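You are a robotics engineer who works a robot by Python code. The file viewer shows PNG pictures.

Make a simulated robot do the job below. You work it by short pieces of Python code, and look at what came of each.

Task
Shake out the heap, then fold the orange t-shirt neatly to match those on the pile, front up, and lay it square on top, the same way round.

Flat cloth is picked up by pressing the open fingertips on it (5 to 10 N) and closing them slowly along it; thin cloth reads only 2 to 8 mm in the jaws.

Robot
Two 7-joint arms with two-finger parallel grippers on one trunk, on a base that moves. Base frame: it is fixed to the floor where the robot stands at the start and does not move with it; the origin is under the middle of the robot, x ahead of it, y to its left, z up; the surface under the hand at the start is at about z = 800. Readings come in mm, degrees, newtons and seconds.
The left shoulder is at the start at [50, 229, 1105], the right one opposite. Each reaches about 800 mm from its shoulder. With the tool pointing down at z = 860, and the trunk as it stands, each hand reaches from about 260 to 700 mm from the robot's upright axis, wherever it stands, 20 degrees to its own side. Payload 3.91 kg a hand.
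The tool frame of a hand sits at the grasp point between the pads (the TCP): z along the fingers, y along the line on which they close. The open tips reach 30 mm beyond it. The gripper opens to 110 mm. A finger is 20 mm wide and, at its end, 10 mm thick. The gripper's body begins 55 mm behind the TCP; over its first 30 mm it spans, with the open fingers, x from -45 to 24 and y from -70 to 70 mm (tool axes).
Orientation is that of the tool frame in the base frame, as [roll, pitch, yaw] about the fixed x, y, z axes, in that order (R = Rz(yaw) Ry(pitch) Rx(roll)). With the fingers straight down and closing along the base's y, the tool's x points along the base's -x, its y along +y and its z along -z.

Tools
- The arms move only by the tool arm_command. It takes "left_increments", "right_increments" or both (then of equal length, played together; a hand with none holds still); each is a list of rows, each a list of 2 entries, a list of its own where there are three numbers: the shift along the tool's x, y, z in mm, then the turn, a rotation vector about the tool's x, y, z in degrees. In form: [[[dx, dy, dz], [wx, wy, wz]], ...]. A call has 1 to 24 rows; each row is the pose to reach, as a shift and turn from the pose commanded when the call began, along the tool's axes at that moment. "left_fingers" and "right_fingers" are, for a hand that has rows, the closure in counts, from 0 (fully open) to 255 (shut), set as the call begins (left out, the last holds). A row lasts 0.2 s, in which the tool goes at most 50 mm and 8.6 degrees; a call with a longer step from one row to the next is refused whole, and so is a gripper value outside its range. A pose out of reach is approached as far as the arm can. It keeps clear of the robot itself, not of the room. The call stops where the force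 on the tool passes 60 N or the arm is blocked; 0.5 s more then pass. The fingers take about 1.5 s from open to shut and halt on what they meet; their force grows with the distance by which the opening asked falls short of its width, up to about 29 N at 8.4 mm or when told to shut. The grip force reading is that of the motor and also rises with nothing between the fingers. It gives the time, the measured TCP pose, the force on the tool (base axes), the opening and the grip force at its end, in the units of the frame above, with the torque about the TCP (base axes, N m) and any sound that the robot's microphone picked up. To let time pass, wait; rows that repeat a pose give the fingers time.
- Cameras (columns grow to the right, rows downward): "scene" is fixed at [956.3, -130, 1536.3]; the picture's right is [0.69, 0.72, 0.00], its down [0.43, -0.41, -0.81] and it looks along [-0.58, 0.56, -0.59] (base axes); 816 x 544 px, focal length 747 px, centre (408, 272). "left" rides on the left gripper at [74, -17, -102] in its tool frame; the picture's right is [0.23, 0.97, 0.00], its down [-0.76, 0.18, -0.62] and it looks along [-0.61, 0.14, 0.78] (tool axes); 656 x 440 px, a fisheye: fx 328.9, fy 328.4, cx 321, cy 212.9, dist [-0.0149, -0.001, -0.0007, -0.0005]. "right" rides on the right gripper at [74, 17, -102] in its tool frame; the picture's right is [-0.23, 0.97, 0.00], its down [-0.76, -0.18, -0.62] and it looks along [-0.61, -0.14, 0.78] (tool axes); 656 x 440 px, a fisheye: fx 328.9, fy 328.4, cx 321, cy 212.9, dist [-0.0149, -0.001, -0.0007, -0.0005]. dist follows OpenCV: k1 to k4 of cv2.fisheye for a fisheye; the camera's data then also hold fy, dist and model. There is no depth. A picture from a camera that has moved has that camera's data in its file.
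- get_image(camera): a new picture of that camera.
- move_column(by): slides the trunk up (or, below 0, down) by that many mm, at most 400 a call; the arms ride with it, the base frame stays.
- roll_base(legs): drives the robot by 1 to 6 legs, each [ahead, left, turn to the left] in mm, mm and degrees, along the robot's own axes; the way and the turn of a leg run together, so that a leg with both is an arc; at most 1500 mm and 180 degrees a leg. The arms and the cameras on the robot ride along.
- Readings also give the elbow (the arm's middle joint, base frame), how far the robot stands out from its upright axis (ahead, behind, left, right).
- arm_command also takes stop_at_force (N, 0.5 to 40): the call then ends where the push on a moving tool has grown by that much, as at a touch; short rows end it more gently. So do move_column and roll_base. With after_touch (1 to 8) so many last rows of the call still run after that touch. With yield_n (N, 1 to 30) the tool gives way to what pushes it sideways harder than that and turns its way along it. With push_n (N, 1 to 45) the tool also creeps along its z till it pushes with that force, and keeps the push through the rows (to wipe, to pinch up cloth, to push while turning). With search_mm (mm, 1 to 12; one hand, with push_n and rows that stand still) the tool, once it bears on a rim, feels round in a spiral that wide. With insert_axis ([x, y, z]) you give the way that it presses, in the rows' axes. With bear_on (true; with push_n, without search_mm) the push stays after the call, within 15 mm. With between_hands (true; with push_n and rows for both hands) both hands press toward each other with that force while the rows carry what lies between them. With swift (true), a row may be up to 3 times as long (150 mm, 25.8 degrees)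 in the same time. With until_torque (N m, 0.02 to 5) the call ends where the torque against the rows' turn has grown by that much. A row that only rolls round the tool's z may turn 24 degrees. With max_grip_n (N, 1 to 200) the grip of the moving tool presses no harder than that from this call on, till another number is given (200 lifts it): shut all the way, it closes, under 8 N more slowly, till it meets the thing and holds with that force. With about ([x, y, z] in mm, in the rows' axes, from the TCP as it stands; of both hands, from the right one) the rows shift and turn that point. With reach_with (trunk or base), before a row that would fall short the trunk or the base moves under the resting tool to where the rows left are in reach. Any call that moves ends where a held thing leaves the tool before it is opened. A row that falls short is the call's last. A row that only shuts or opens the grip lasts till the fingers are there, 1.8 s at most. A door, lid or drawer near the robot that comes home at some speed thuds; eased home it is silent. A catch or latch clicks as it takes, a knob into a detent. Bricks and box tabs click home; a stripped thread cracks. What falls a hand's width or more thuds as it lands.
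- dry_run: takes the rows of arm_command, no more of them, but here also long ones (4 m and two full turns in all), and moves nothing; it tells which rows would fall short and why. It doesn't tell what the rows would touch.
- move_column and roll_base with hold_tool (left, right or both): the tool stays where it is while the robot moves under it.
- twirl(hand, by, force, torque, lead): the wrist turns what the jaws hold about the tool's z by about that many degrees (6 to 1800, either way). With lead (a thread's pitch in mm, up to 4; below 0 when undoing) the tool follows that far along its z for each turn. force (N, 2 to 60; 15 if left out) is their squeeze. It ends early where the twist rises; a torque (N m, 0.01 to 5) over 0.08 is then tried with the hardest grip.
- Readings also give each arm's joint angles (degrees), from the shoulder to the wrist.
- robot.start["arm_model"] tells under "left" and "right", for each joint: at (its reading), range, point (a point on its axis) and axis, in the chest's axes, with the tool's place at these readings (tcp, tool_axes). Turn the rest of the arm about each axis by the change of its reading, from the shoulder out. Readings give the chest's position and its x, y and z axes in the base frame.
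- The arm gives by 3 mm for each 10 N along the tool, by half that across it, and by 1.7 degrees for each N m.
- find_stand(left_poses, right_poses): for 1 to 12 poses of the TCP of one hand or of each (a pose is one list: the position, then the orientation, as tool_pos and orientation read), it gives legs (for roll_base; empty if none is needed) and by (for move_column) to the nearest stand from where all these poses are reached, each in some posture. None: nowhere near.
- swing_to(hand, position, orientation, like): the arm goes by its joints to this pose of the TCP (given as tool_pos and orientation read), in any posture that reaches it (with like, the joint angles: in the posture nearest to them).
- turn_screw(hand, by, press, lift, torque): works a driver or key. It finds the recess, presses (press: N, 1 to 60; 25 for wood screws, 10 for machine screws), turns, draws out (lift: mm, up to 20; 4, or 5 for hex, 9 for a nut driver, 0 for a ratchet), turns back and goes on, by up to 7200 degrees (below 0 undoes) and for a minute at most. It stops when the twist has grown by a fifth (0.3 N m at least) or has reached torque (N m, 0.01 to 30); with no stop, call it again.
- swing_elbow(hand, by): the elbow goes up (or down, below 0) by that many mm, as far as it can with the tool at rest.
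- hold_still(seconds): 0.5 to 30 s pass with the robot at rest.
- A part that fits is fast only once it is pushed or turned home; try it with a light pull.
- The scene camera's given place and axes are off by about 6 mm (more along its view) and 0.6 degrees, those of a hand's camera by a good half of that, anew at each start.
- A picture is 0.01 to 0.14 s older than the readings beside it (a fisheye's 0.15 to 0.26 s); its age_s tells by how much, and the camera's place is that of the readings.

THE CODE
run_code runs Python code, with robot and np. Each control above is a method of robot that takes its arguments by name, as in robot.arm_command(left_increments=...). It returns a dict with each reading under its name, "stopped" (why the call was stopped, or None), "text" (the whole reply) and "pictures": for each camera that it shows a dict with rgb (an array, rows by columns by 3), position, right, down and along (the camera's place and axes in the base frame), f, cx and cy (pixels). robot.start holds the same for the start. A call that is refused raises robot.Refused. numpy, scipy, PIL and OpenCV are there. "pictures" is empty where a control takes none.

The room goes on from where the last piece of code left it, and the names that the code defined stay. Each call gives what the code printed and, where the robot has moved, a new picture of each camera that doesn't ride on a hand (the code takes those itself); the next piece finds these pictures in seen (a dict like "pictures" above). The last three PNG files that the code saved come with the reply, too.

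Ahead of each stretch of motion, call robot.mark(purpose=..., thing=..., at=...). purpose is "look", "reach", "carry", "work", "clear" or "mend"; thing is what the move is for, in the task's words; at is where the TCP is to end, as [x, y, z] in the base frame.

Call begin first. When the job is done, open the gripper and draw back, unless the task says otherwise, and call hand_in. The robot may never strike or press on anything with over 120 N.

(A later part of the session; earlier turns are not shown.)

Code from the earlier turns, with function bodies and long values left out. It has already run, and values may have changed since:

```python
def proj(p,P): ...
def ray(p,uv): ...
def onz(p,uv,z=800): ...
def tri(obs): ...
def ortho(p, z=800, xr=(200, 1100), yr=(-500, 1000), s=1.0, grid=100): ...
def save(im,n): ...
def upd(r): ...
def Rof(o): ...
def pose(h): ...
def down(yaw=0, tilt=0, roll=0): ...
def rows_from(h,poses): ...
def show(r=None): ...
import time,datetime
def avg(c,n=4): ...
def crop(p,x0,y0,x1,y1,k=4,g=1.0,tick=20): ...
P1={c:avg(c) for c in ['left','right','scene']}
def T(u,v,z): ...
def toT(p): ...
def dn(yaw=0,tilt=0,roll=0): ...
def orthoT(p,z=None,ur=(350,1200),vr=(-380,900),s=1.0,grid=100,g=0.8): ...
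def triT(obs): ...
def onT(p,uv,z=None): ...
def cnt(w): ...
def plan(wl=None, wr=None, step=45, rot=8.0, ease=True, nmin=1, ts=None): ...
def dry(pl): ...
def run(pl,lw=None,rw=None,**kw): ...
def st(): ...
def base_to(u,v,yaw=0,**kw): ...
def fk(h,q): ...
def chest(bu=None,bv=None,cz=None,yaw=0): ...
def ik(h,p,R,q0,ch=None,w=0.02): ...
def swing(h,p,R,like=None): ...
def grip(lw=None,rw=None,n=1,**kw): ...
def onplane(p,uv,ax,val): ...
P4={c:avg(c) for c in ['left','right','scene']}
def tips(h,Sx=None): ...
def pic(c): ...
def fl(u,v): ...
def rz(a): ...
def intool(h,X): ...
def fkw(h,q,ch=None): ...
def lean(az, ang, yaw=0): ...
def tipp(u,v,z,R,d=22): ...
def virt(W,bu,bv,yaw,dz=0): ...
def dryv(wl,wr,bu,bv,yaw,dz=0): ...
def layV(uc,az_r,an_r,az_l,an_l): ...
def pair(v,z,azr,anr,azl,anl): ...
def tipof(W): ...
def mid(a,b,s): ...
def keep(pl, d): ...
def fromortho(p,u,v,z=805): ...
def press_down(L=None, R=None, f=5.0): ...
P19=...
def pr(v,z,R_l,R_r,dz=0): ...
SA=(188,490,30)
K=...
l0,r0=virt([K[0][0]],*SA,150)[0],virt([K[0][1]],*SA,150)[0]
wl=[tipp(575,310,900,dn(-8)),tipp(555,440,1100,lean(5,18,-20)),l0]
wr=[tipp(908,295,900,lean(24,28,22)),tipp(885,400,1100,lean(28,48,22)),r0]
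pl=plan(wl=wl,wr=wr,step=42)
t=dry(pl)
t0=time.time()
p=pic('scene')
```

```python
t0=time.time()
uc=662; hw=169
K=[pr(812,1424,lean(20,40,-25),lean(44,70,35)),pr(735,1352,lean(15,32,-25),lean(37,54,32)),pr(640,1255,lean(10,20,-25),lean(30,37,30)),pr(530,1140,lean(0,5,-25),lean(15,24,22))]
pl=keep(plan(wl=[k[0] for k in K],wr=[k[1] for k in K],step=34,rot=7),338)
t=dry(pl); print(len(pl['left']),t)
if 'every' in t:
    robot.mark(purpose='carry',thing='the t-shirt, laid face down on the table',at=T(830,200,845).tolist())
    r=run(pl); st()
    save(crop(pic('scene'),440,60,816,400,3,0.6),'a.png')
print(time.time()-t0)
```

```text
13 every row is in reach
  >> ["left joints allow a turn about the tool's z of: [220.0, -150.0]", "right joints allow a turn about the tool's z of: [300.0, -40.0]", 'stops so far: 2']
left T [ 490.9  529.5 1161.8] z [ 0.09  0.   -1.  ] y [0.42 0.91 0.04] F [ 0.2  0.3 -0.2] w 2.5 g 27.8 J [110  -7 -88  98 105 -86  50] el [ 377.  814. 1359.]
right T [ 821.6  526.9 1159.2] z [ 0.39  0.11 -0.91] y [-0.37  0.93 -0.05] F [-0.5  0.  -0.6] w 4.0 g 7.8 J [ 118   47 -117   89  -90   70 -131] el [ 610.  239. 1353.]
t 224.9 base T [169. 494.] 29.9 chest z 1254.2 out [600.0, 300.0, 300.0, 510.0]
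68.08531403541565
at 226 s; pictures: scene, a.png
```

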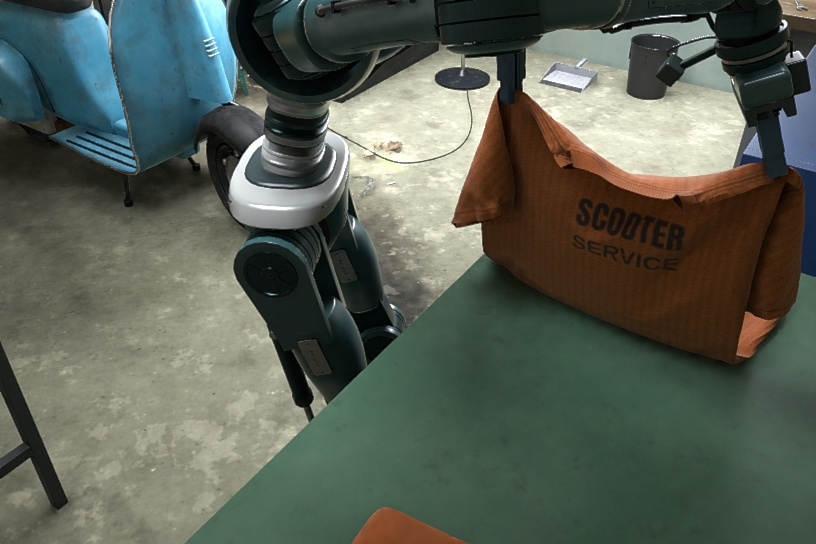

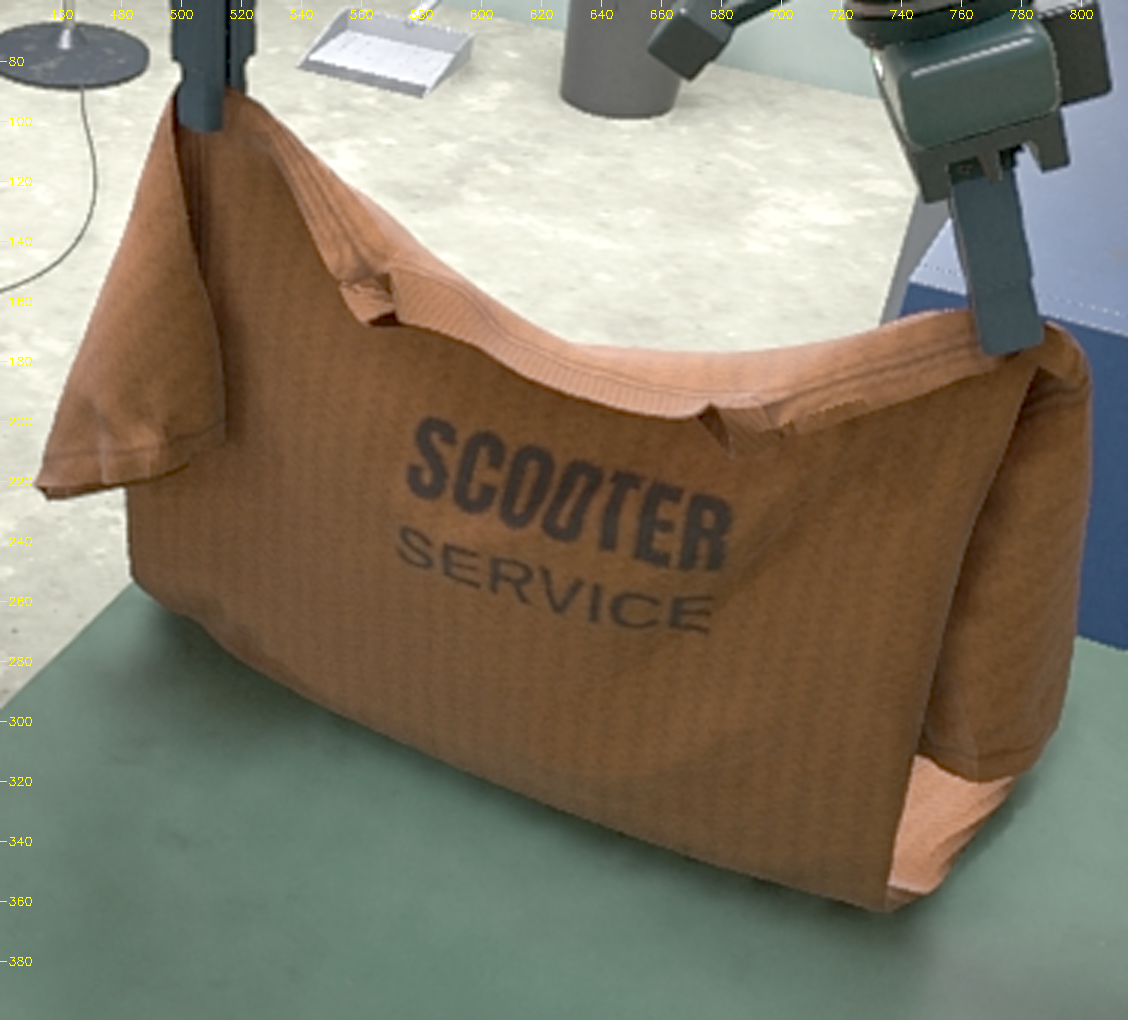

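```python
t0=time.time()
r=base_to(175,315,15,hold_tool='both'); st()
hw=176
K=[pr(455,1070,lean(0,0,-45),lean(15,22,18)),pr(380,995,lean(0,0,-55),lean(15,20,15))]
pl=plan(wl=[k[0] for k in K],wr=[k[1] for k in K],step=30,rot=7)
t=dry(pl); print(len(pl['left']),t)
if 'every' in t:
    r=run(pl); st()
    save(crop(pic('scene'),380,120,816,480,2.8,0.6),'a.png')
    save(pic('left')['rgb'],'b.png');save(pic('right')['rgb'],'c.png')
print(time.time()-t0)
```

```text
left T [ 492.5  527.9 1162.1] z [ 0.08  0.   -1.  ] y [0.42 0.91 0.04] F [ 0.2  0.3 -0.7] w 2.5 g 28.9 J [109  35 -90 122 104 -89  44] el [ 353.  801. 1340.]
right T [ 822.8  525.4 1159.4] z [ 0.39  0.11 -0.91] y [-0.37  0.93 -0.05] F [-0.1  0.3 -0.8] w 4.0 g 6.9 J [ 104   -5 -108   37  -83   73 -143] el [ 567.  265. 1323.]
t 230.4 base T [181. 337.] 16.6 chest z 1253.1 out [690.0, 300.0, 450.0, 300.0]
8 every row is in reach
  >> ["left joints allow a turn about the tool's z of: [200.0, -140.0]", "right joints allow a turn about the tool's z of: [300.0, -40.0]", 'stops so far: 2']
left T [ 486.2  379.3 1016.8] z [-0.  0. -1.] y [ 0.82  0.57 -0.  ] F [0.4 0.1 0. ] w 2.5 g 29.0 J [  93    6 -101  110   89  -79   33] el [ 456.  672. 1265.]
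right T [ 830.5  377.7 1015.4] z [ 0.33  0.09 -0.94] y [-0.26  0.97  0.  ] F [-0.4  0.5 -0.5] w 4.0 g 7.4 J [  97   22 -115   68  -91   58 -129] el [ 603.  123. 1281.]
t 233.6 base T [181. 337.] 16.6 chest z 1252.9 out [660.0, 300.0, 300.0, 400.0]
71.88910555839539
at 235 s; pictures: scene, a.png, b.png, c.png
```

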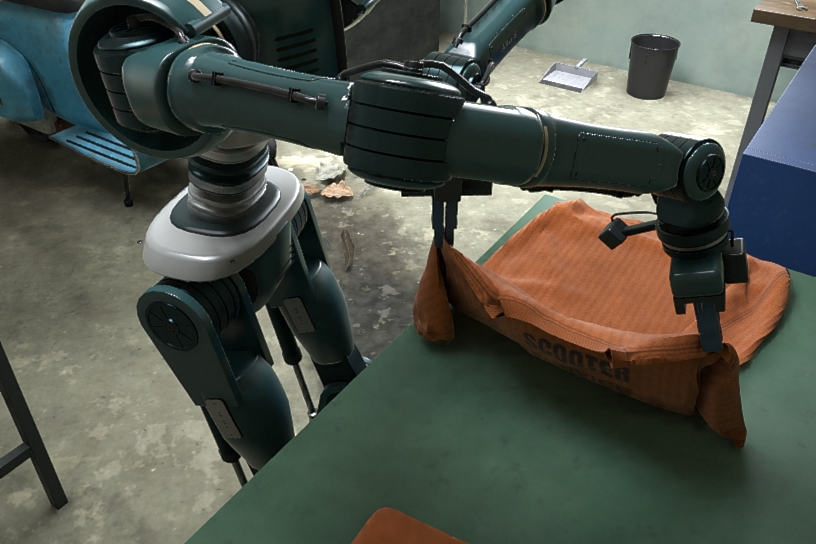

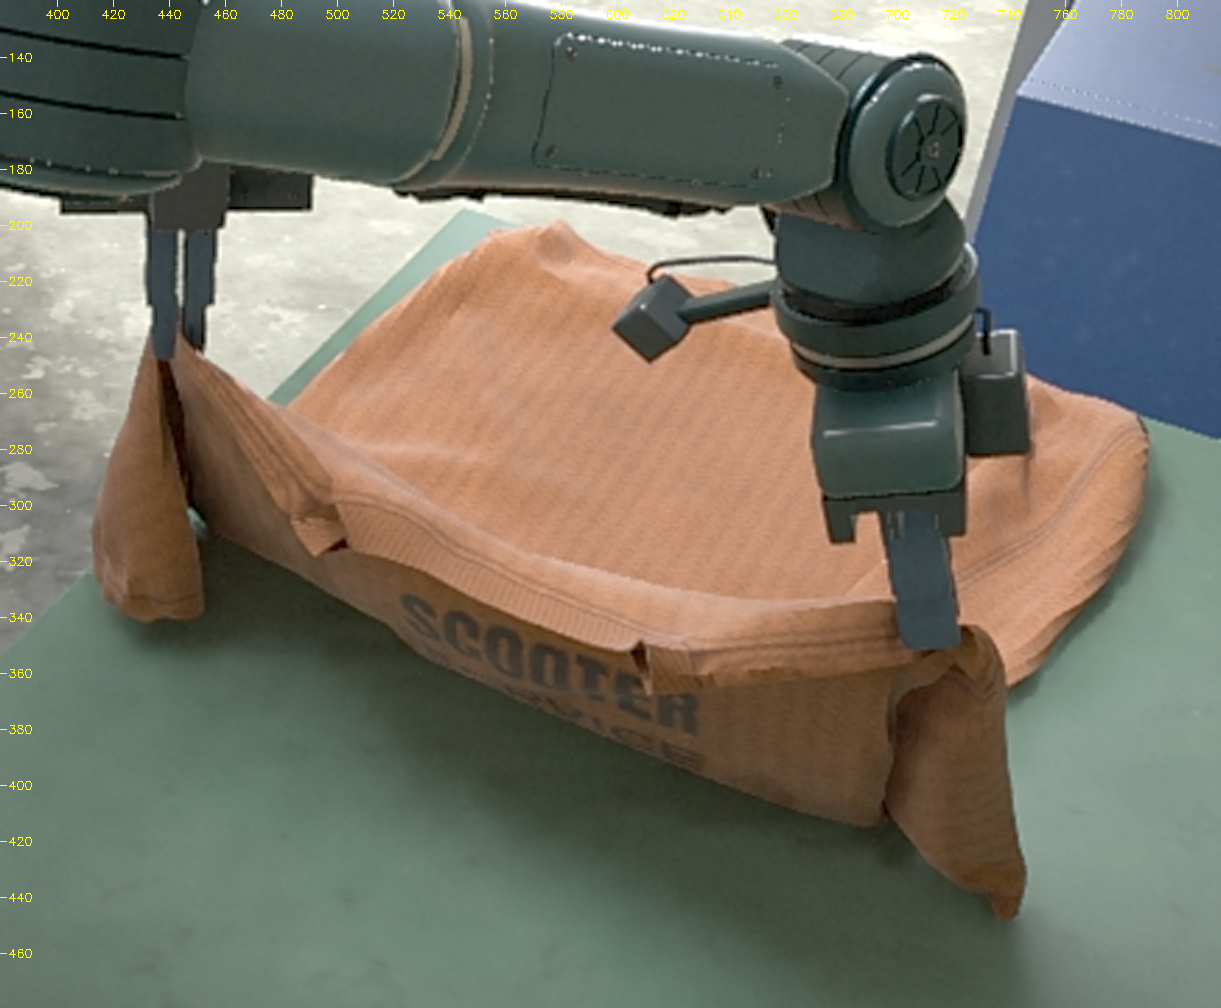

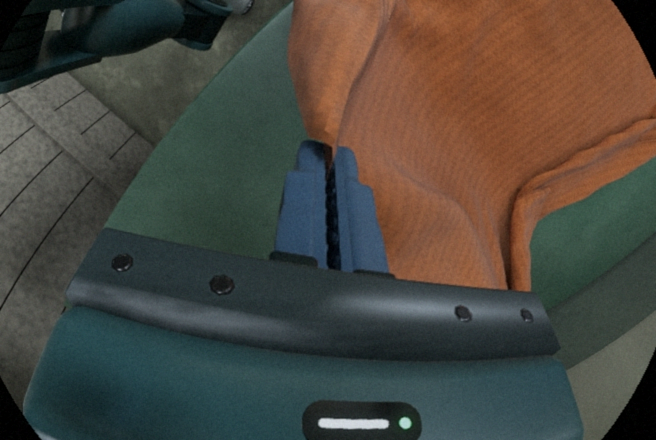

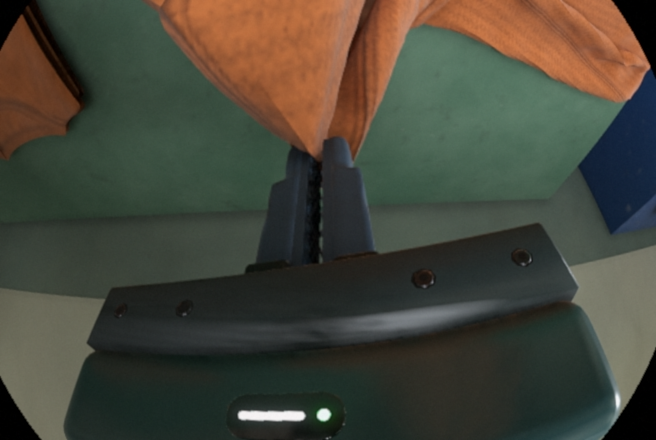

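```python
t0=time.time()
hw=186
K=[pr(335,955,lean(0,0,-40),lean(15,18,12)),pr(285,905,lean(-90,8,-20),lean(-20,16,8))]
pl=plan(wl=[k[0] for k in K],wr=[k[1] for k in K],step=26,rot=7)
t=dry(pl); print(len(pl['left']),t)
if 'every' in t:
    r=run(pl); st()
    save(crop(pic('scene'),380,170,816,544,2.8,0.6),'a.png')
    save(pic('left')['rgb'],'b.png');save(pic('right')['rgb'],'c.png')
print(time.time()-t0)
```

```text
7 every row is in reach
  >> ["left joints allow a turn about the tool's z of: [240.0, -130.0]", "right joints allow a turn about the tool's z of: [300.0, -40.0]", 'stops so far: 2']
left T [475.9 288.  926.2] z [ 0.   -0.14 -0.99] y [ 0.35  0.93 -0.13] F [0.4 0.2 0.1] w 2.5 g 28.9 J [  80   -7 -107   98   77  -68   72] el [ 464.  605. 1192.]
right T [841.9 286.9 926.9] z [ 0.26 -0.09 -0.96] y [-0.13  0.98 -0.13] F [-0.6  0.4 -0.5] w 4.0 g 7.3 J [  89   24 -120   61  -93   59 -130] el [ 603.  110. 1238.]
t 236.6 base T [181. 337.] 16.6 chest z 1252.8 out [650.0, 300.0, 300.0, 410.0]
21.32217836380005
at 237 s; pictures: scene, a.png, b.png, c.png
```

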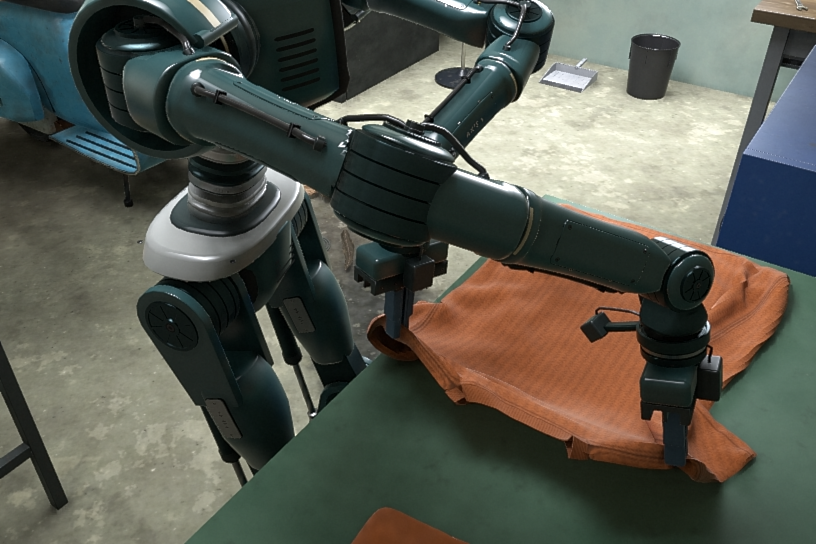

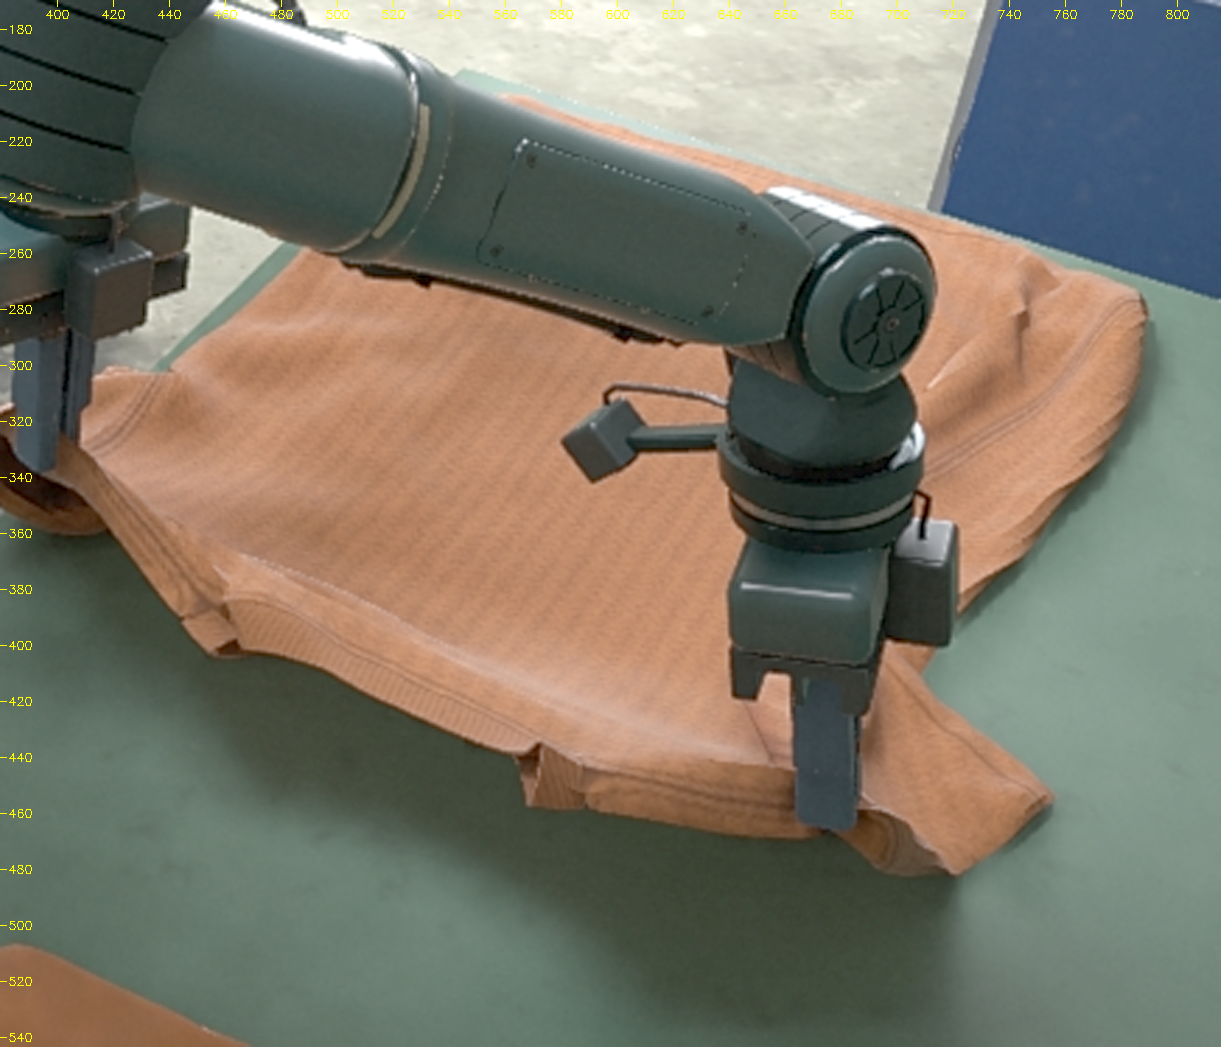

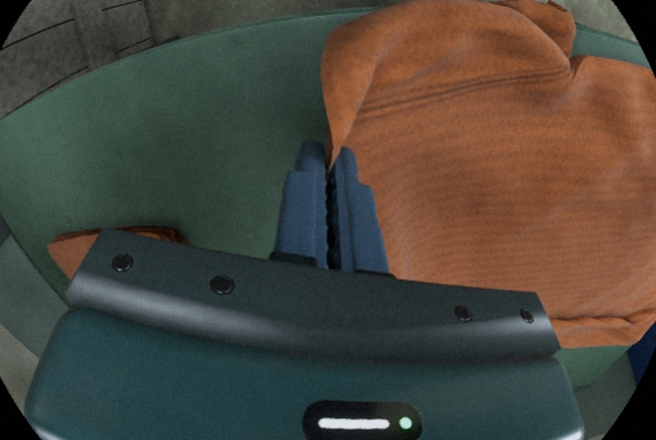

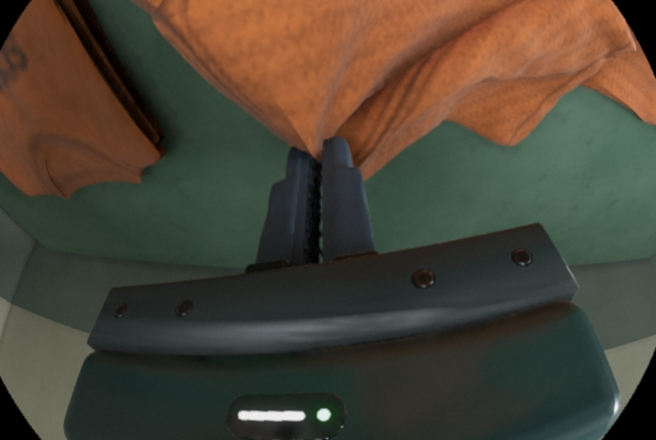

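```python
t0=time.time()
hw=189
K=[pr(232,880,lean(-90,10,-12),lean(-20,16,8)),pr(205,858,lean(-90,12,-10),lean(-20,15,8)),pr(230,816,lean(-90,5,-10),lean(10,14,8))]
pl=plan(wl=[k[0] for k in K],wr=[k[1] for k in K],step=20,rot=7)
t=dry(pl); print(len(pl['left']),t)
if 'every' in t:
    r=run(pl); st()
    save(crop(pic('scene'),380,170,816,544,2.8,0.6),'a.png')
    save(pic('left')['rgb'],'b.png');save(pic('right')['rgb'],'c.png')
print(time.time()-t0)
```

```text
8 every row is in reach
  >> ["left joints allow a turn about the tool's z of: [250.0, -110.0]", "right joints allow a turn about the tool's z of: [320.0, -30.0]", 'stops so far: 2']
left T [473.6 232.3 839.2] z [-0.   -0.09 -1.  ] y [ 0.17  0.98 -0.09] F [ 0.8 -0.2  1.8] w 2.5 g 28.7 J [  65  -19 -112   77   69  -68   77] el [ 442.  533. 1124.]
right T [845.7 229.1 838.3] z [ 0.24  0.04 -0.97] y [-0.13  0.99  0.  ] F [-0.7 -0.1  0.9] w 4.0 g 7.2 J [  78   30 -118   54  -88   45 -142] el [ 592.   78. 1184.]
t 239.2 base T [181. 337.] 16.6 chest z 1252.2 out [640.0, 300.0, 300.0, 440.0]
19.45097589492798
at 240 s; pictures: scene, a.png, b.png, c.png
```

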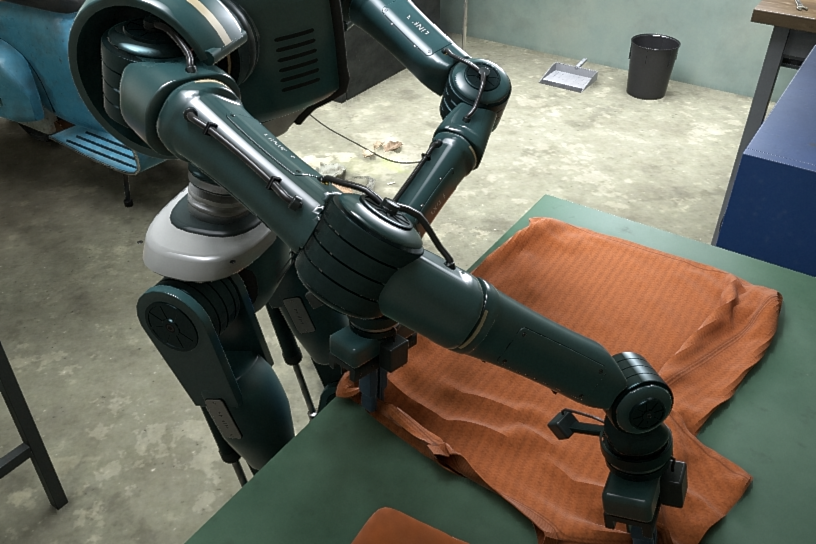

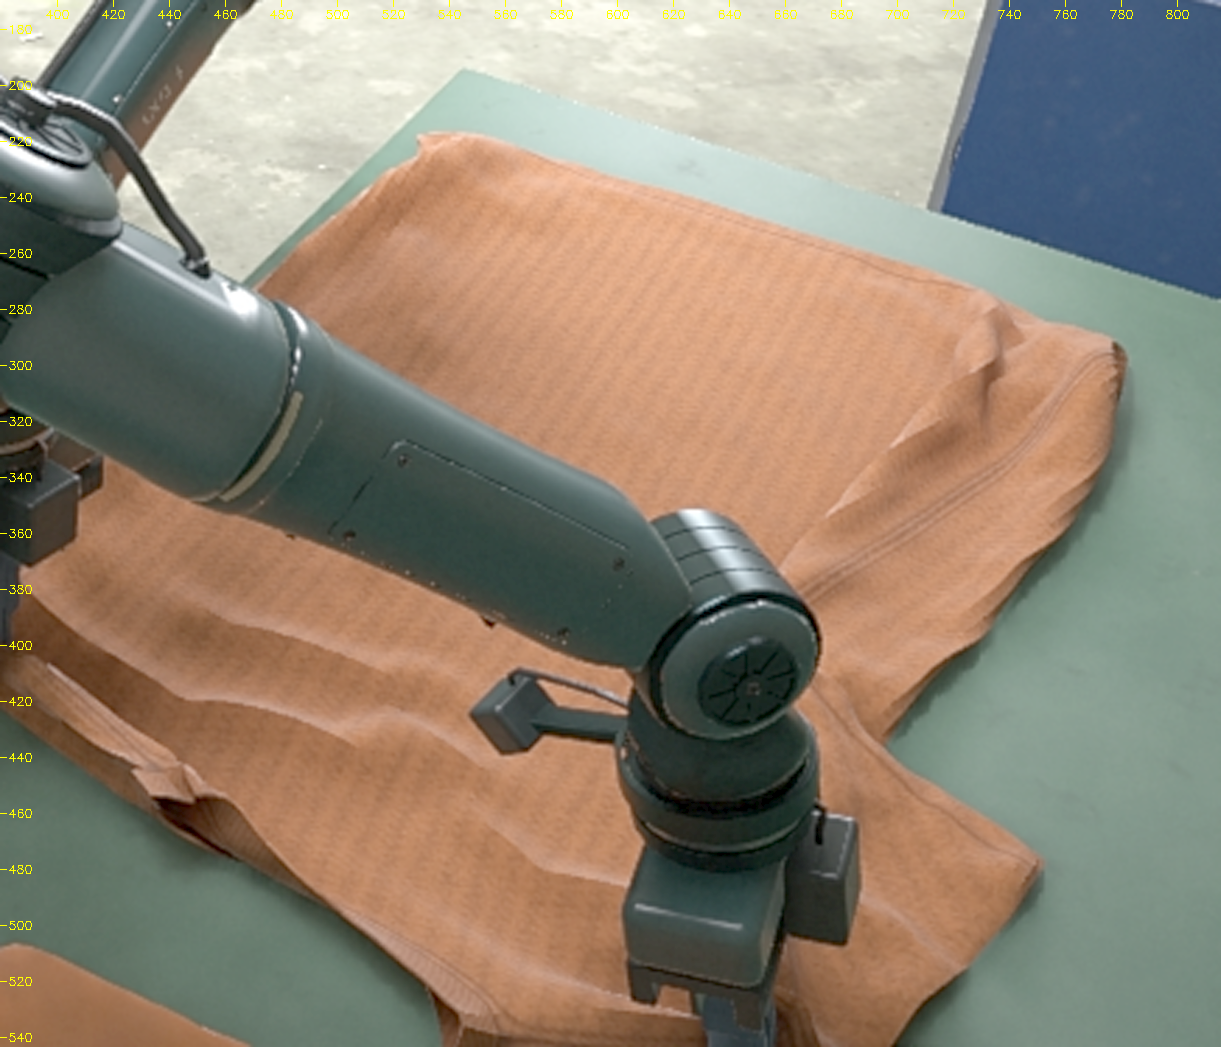

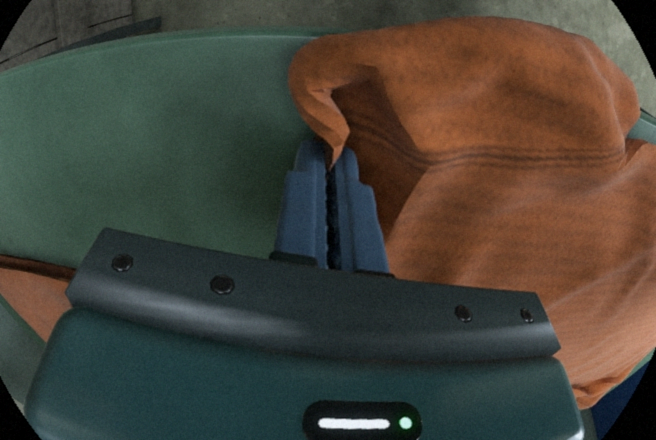

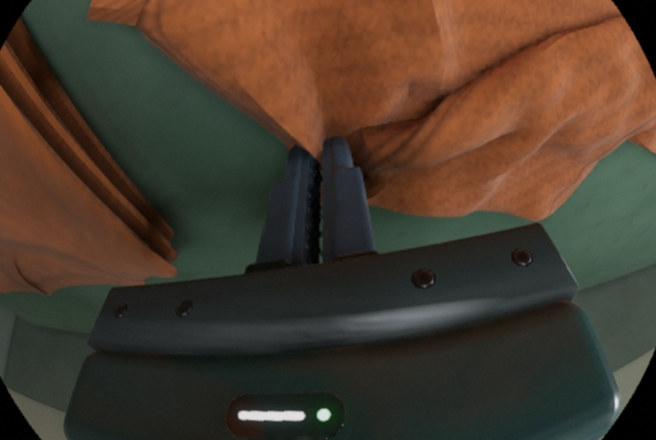

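```python
t0=time.time()
pL,RL=pose('left');pR,RR=pose('right')
r=run({'left':[(pL+T(0,-7,2),RL),(pL+T(0,-14,1),RL)],'right':[(pR+T(0,-7,2),RR),(pR+T(0,-14,1),RR)]})
robot.mark(purpose='clear',thing='the t-shirt shoulders',at=T(700,250,1150).tolist())
r=grip(lw=24,rw=24)
pL,RL=pose('left');pR,RR=pose('right')
SF=(250,480,0)
lT=virt([(T(600,790,1190),dn(-10,0))],*SF)[0]; rT=virt([(T(570,300,1200),dn(0,0))],*SF)[0]
wl=[(pL+T(0,-10,14),RL),(T(480,235,930),dn(-8,0)),lT]
wr=[(pR+T(0,-12,16),RR),(T(825,205,930),lean(10,12)),rT]
pl=plan(wl=wl,wr=wr,step=45)
t=dry(pl); print(len(pl['left']),t)
if 'every' in t:
    r=run(pl); 
    robot.mark(purpose='reach',thing='the far side of the t-shirt',at=T(600,790,1190).tolist())
    r=base_to(*SF); st()
    P20={c:avg(c,2) for c in ['scene','left','right']}
    save(orthoT(P20['scene'],z=806,ur=(350,1020),vr=(100,900),s=1.4,grid=50,g=0.6),'a.png')
    save(orthoT(P20['left'],z=806,ur=(350,1020),vr=(100,900),s=1.4,grid=50,g=0.7),'b.png')
    save(orthoT(P20['right'],z=806,ur=(350,1020),vr=(100,900),s=1.4,grid=50,g=0.7),'c.png')
print(time.time()-t0)
```

```text
>> ["left joints allow a turn about the tool's z of: [250.0, -110.0]", "right joints allow a turn about the tool's z of: [320.0, -20.0]", 'stops so far: 2']
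19 every row is in reach
  >> ["left joints allow a turn about the tool's z of: [210.0, -130.0]", "right joints allow a turn about the tool's z of: [300.0, -70.0]", 'stops so far: 2']
left T [ 594.4  791.9 1190.4] z [ 0.    0.01 -1.  ] y [0.17 0.99 0.01] F [-0.1  0.3  0.1] w 24.5 g 0.0 J [  96   72  -71  121  105 -110   42] el [ 407. 1001. 1272.]
right T [ 571.   302.1 1200.4] z [-0. -0. -1.] y [-0.01  1.    0.  ] F [-0.6  0.4  0. ] w 23.9 g 0.1 J [ 130   52 -104  127  -60   90 -108] el [ 465.   22. 1380.]
t 247.9 base T [246. 484.] 0.8 chest z 1253.0 out [400.0, 300.0, 580.0, 530.0]
33.704172134399414
at 248 s; pictures: scene, a.png, b.png, c.png
```

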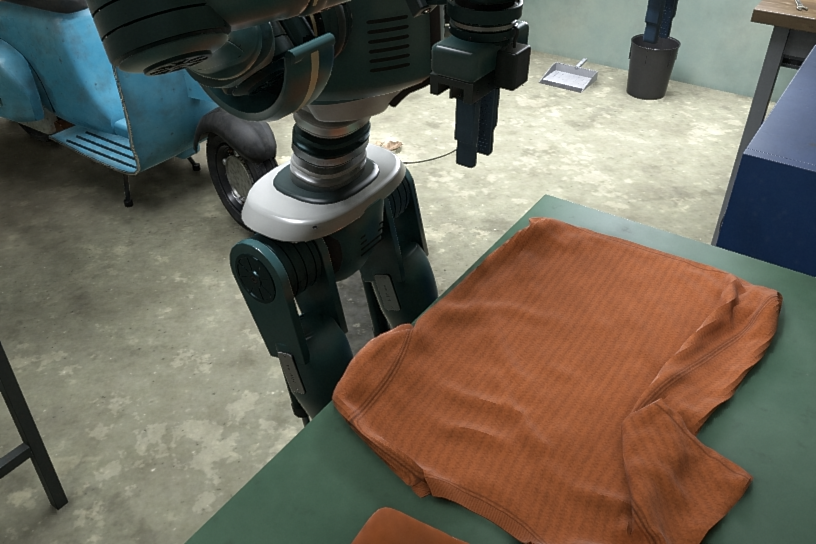

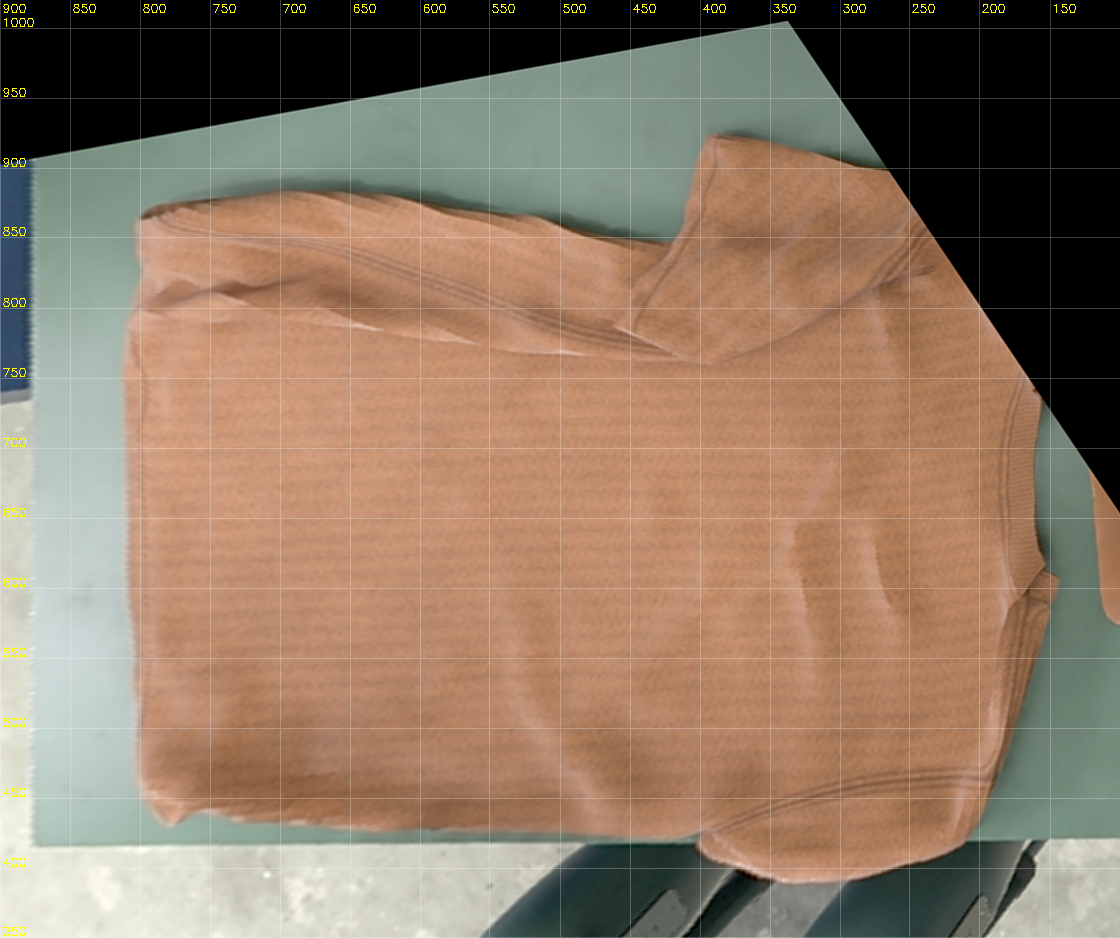

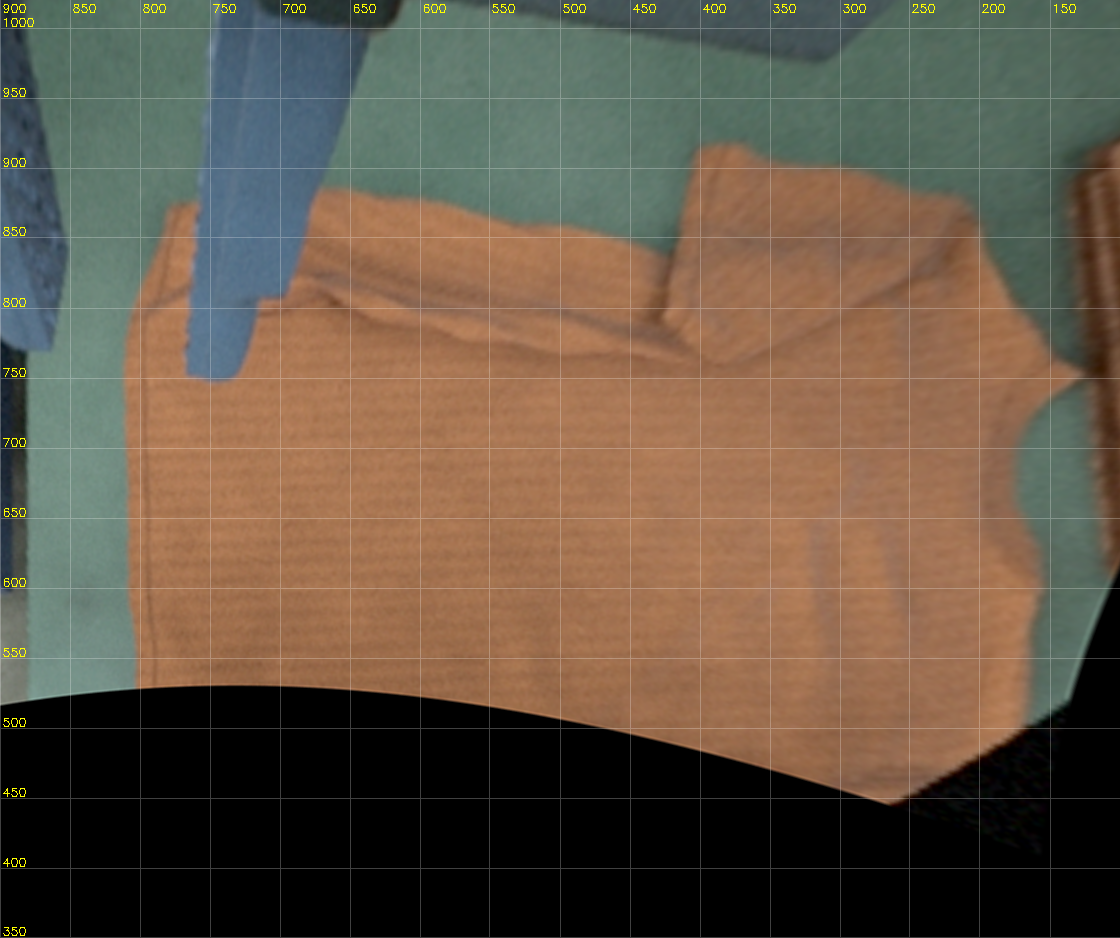

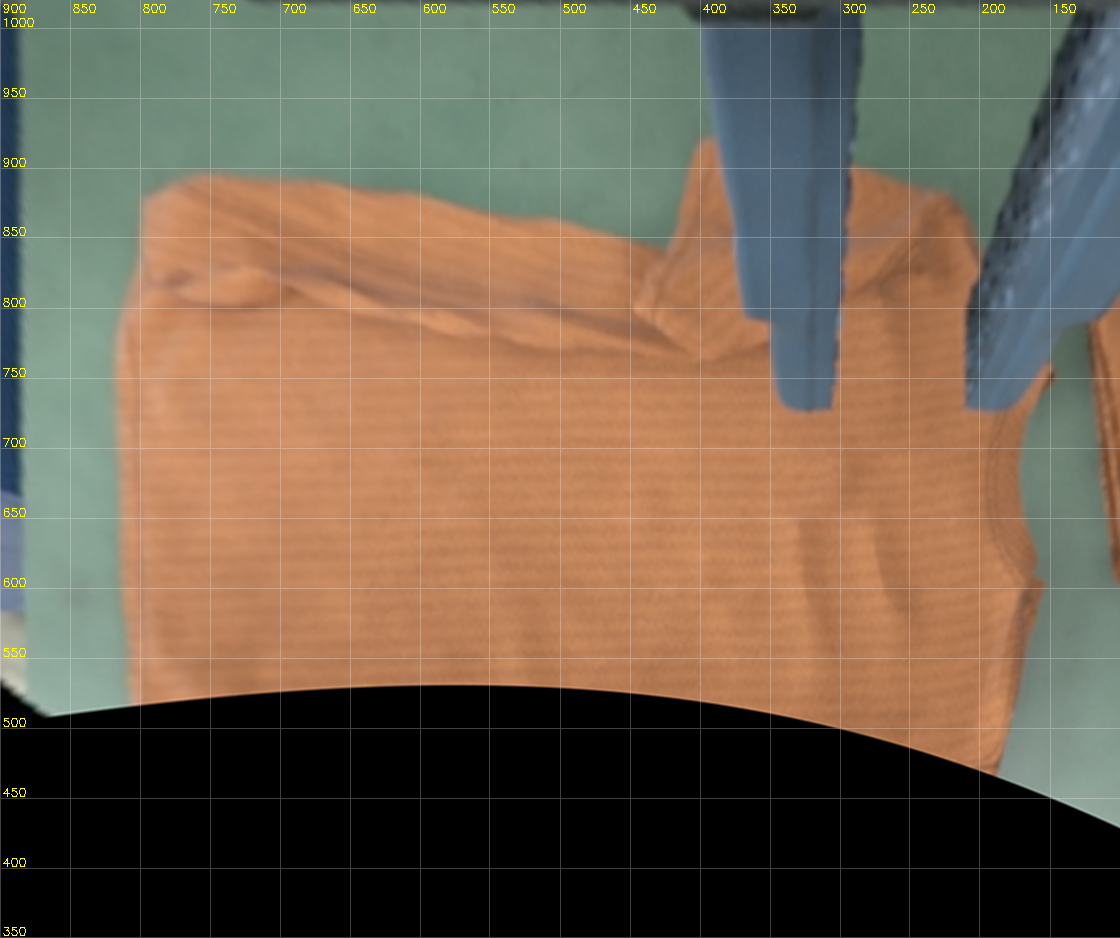

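```python
ims=[]
for p in (P1['right'],P4['right'],P20['right'],P19['left']):
    ims.append(orthoT(p,z=835,ur=(540,1000),vr=(-220,180),s=1.5,grid=50,g=0.7))
save(np.vstack([np.hstack(ims[:2]),np.hstack(ims[2:])]),'a.png')
save(orthoT(P20['scene'],z=835,ur=(540,720),vr=(20,200),s=3,grid=20,g=0.7),'b.png')
```

```text
at 248 s; pictures: a.png, b.png
```

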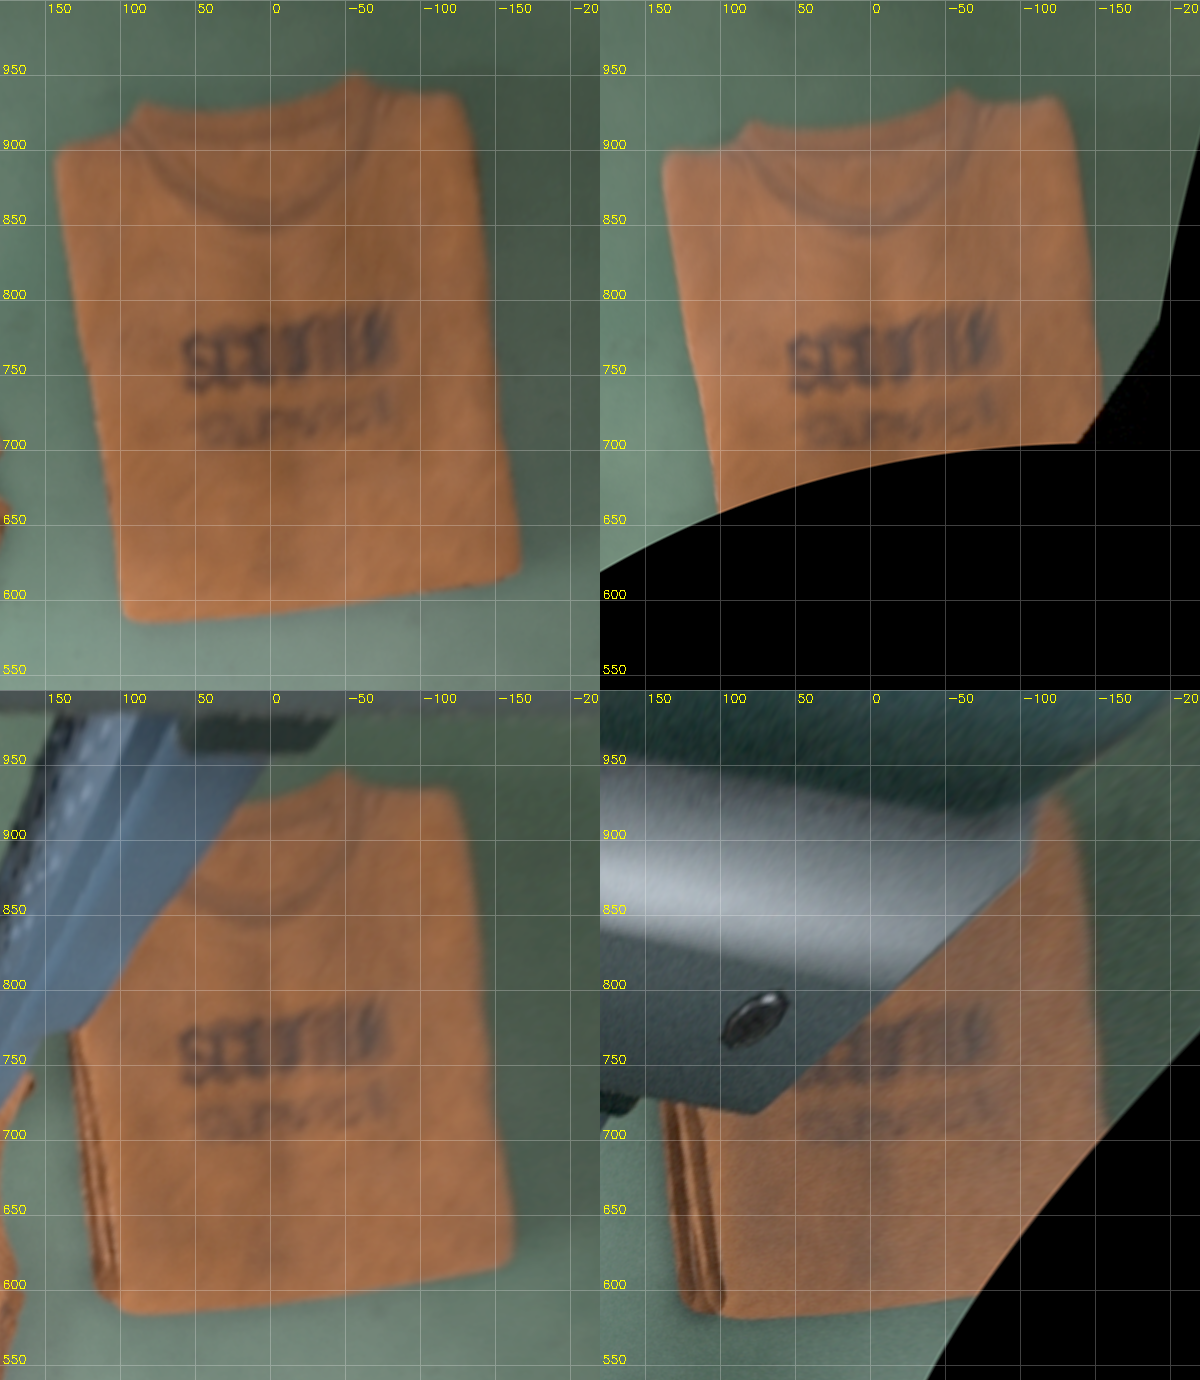

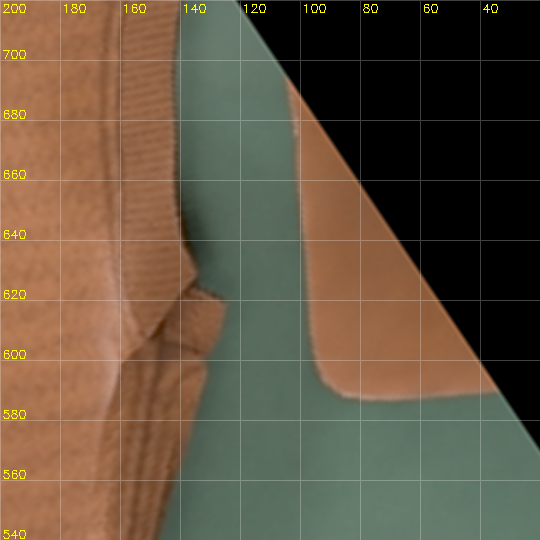

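```python
t0=time.time()
Rl=lean(0,4,-90); Rr=lean(-20,26,-20)
gl=(868,770); gr=(893,392)
robot.mark(purpose='reach',thing='the far sleeve and hem corner of the t-shirt',at=tipp(*gr,807,Rr,30)[0].tolist())
r=upd(robot.move_column(by=-160))
pl=plan(wl=[tipp(862,765,870,Rl,30)],wr=[tipp(875,400,870,Rr,30)],step=45)
t=dry(pl); print(t)
if 'every' in t:
    r=run(pl,lw=48,rw=44); st()
    P21={c:avg(c,2) for c in ['scene','left','right']}
    save(P21['left']['rgb'],'a.png')
    save(orthoT(P21['left'],z=806,ur=(760,940),vr=(660,840),s=4,grid=20,g=0.7),'b.png')
    save(orthoT(P21['right'],z=808,ur=(760,1000),vr=(200,480),s=3,grid=20,g=0.7),'c.png')
print(time.time()-t0)
```

```text
every row is in reach
  >> ["left joints allow a turn about the tool's z of: [100.0, -240.0]", "right joints allow a turn about the tool's z of: [270.0, -70.0]", 'stops so far: 2']
left T [860.5 764.8 899.1] z [ 0.06  0.   -1.  ] y [1.   0.   0.06] F [ 0.2 -0.   0.3] w 47.5 g 0.1 J [ 85  32 -81  57  82 -90 -66] el [ 565.  865. 1073.]
right T [861.8 404.3 896.4] z [ 0.41 -0.15 -0.9 ] y [ 0.34  0.94 -0.  ] F [-0.2  0.4 -0.1] w 43.9 g 0.1 J [ 103   12 -117   73  -97   67  -96] el [ 603.  210. 1155.]
t 253.3 base T [246. 484.] 0.8 chest z 1092.5 out [670.0, 300.0, 440.0, 350.0]
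25.011574029922485
at 253 s; pictures: scene, a.png, b.png, c.png
```

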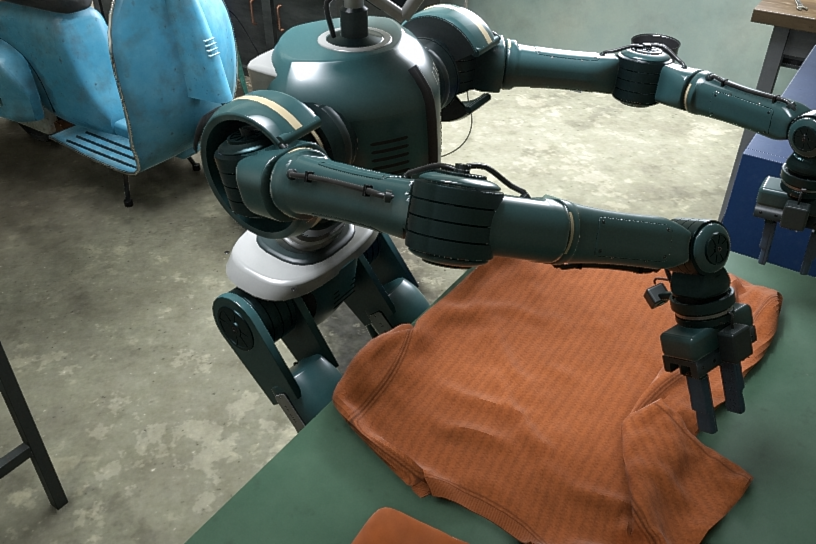

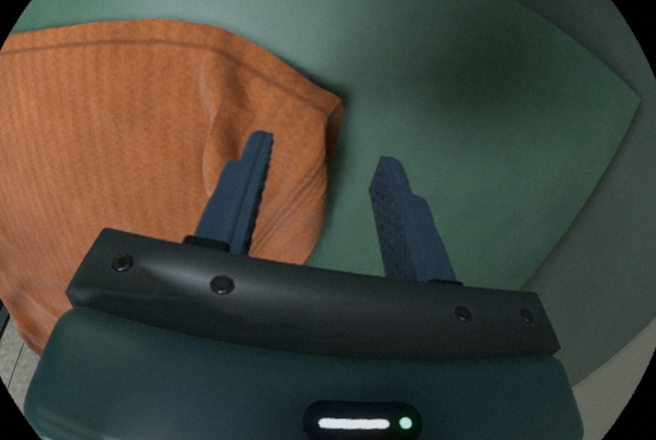

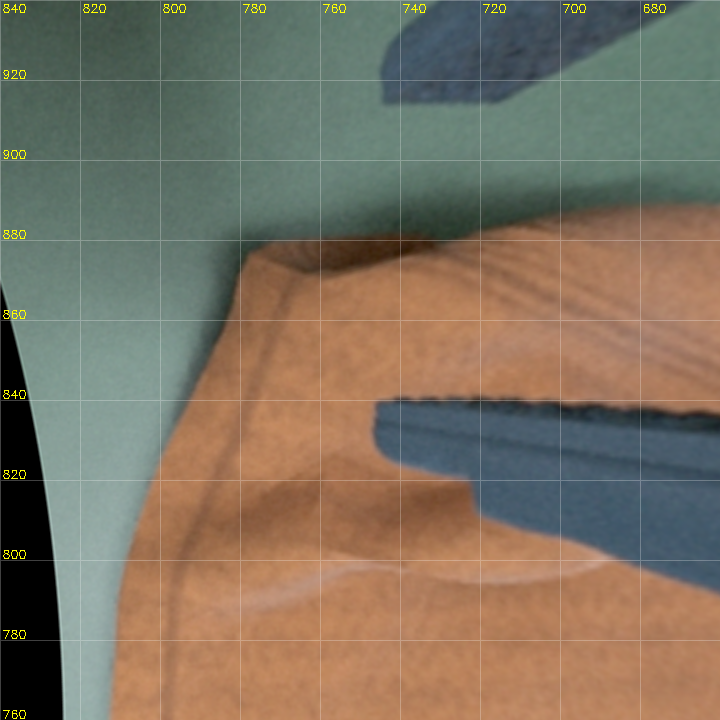

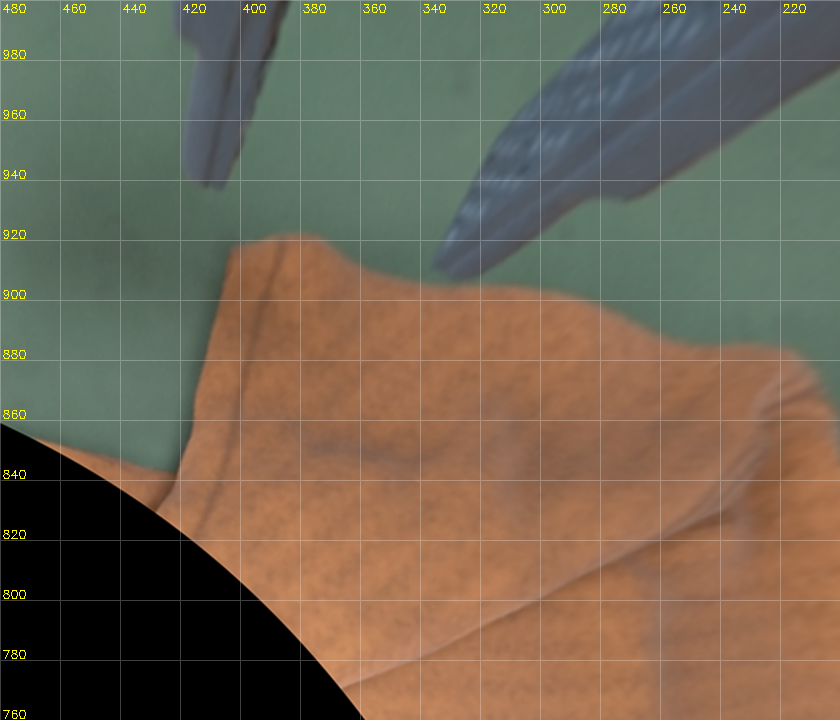

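```python
t0=time.time()
Rl=lean(0,3,-90); Rr=lean(-14,24,-14)
pl=plan(wl=[tipp(866,762,810,Rl,30)],wr=[tipp(876,399,815,Rr,30)],step=22)
t=dry(pl); print(t)
r=run(pl)
pL,RL=pose('left');pR,RR=pose('right')
r=run({'left':[(pL,RL)]*3,'right':[(pR,RR)]*3},push_n=5); st()
for h in('left','right'): print(h,toT(pose(h)[0]+pose(h)[1].apply([0,0,30])).round(1))
save(pic('left')['rgb'],'a.png'); save(pic('right')['rgb'],'b.png')
print(time.time()-t0)
```

```text
every row is in reach
  >> ["left joints allow a turn about the tool's z of: [100.0, -240.0]", "right joints allow a turn about the tool's z of: [280.0, -70.0]", 'stops so far: 2']
  >> ["left joints allow a turn about the tool's z of: [100.0, -240.0]", "right joints allow a turn about the tool's z of: [280.0, -70.0]", 'stops so far: 2']
left T [864.2 761.9 833.4] z [ 0.06 -0.01 -1.  ] y [ 1.   -0.    0.06] F [ 0.3 -0.2  0.8] w 47.5 g 0.0 J [ 79  30 -81  53  80 -84 -69] el [ 567.  855. 1042.]
right T [867.  401.2 836.8] z [ 0.39 -0.1  -0.91] y [0.24 0.97 0.  ] F [ 0.   0.5 -0.3] w 43.9 g 0.1 J [  97   12 -118   69  -99   60 -102] el [ 607.  208. 1119.]
t 255.4 base T [246. 484.] 0.8 chest z 1092.5 out [670.0, 300.0, 430.0, 350.0]
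left [865.9 761.7 803.5]
right [878.7 398.3 809.4]
17.746683359146118
at 256 s; pictures: scene, a.png, b.png
```

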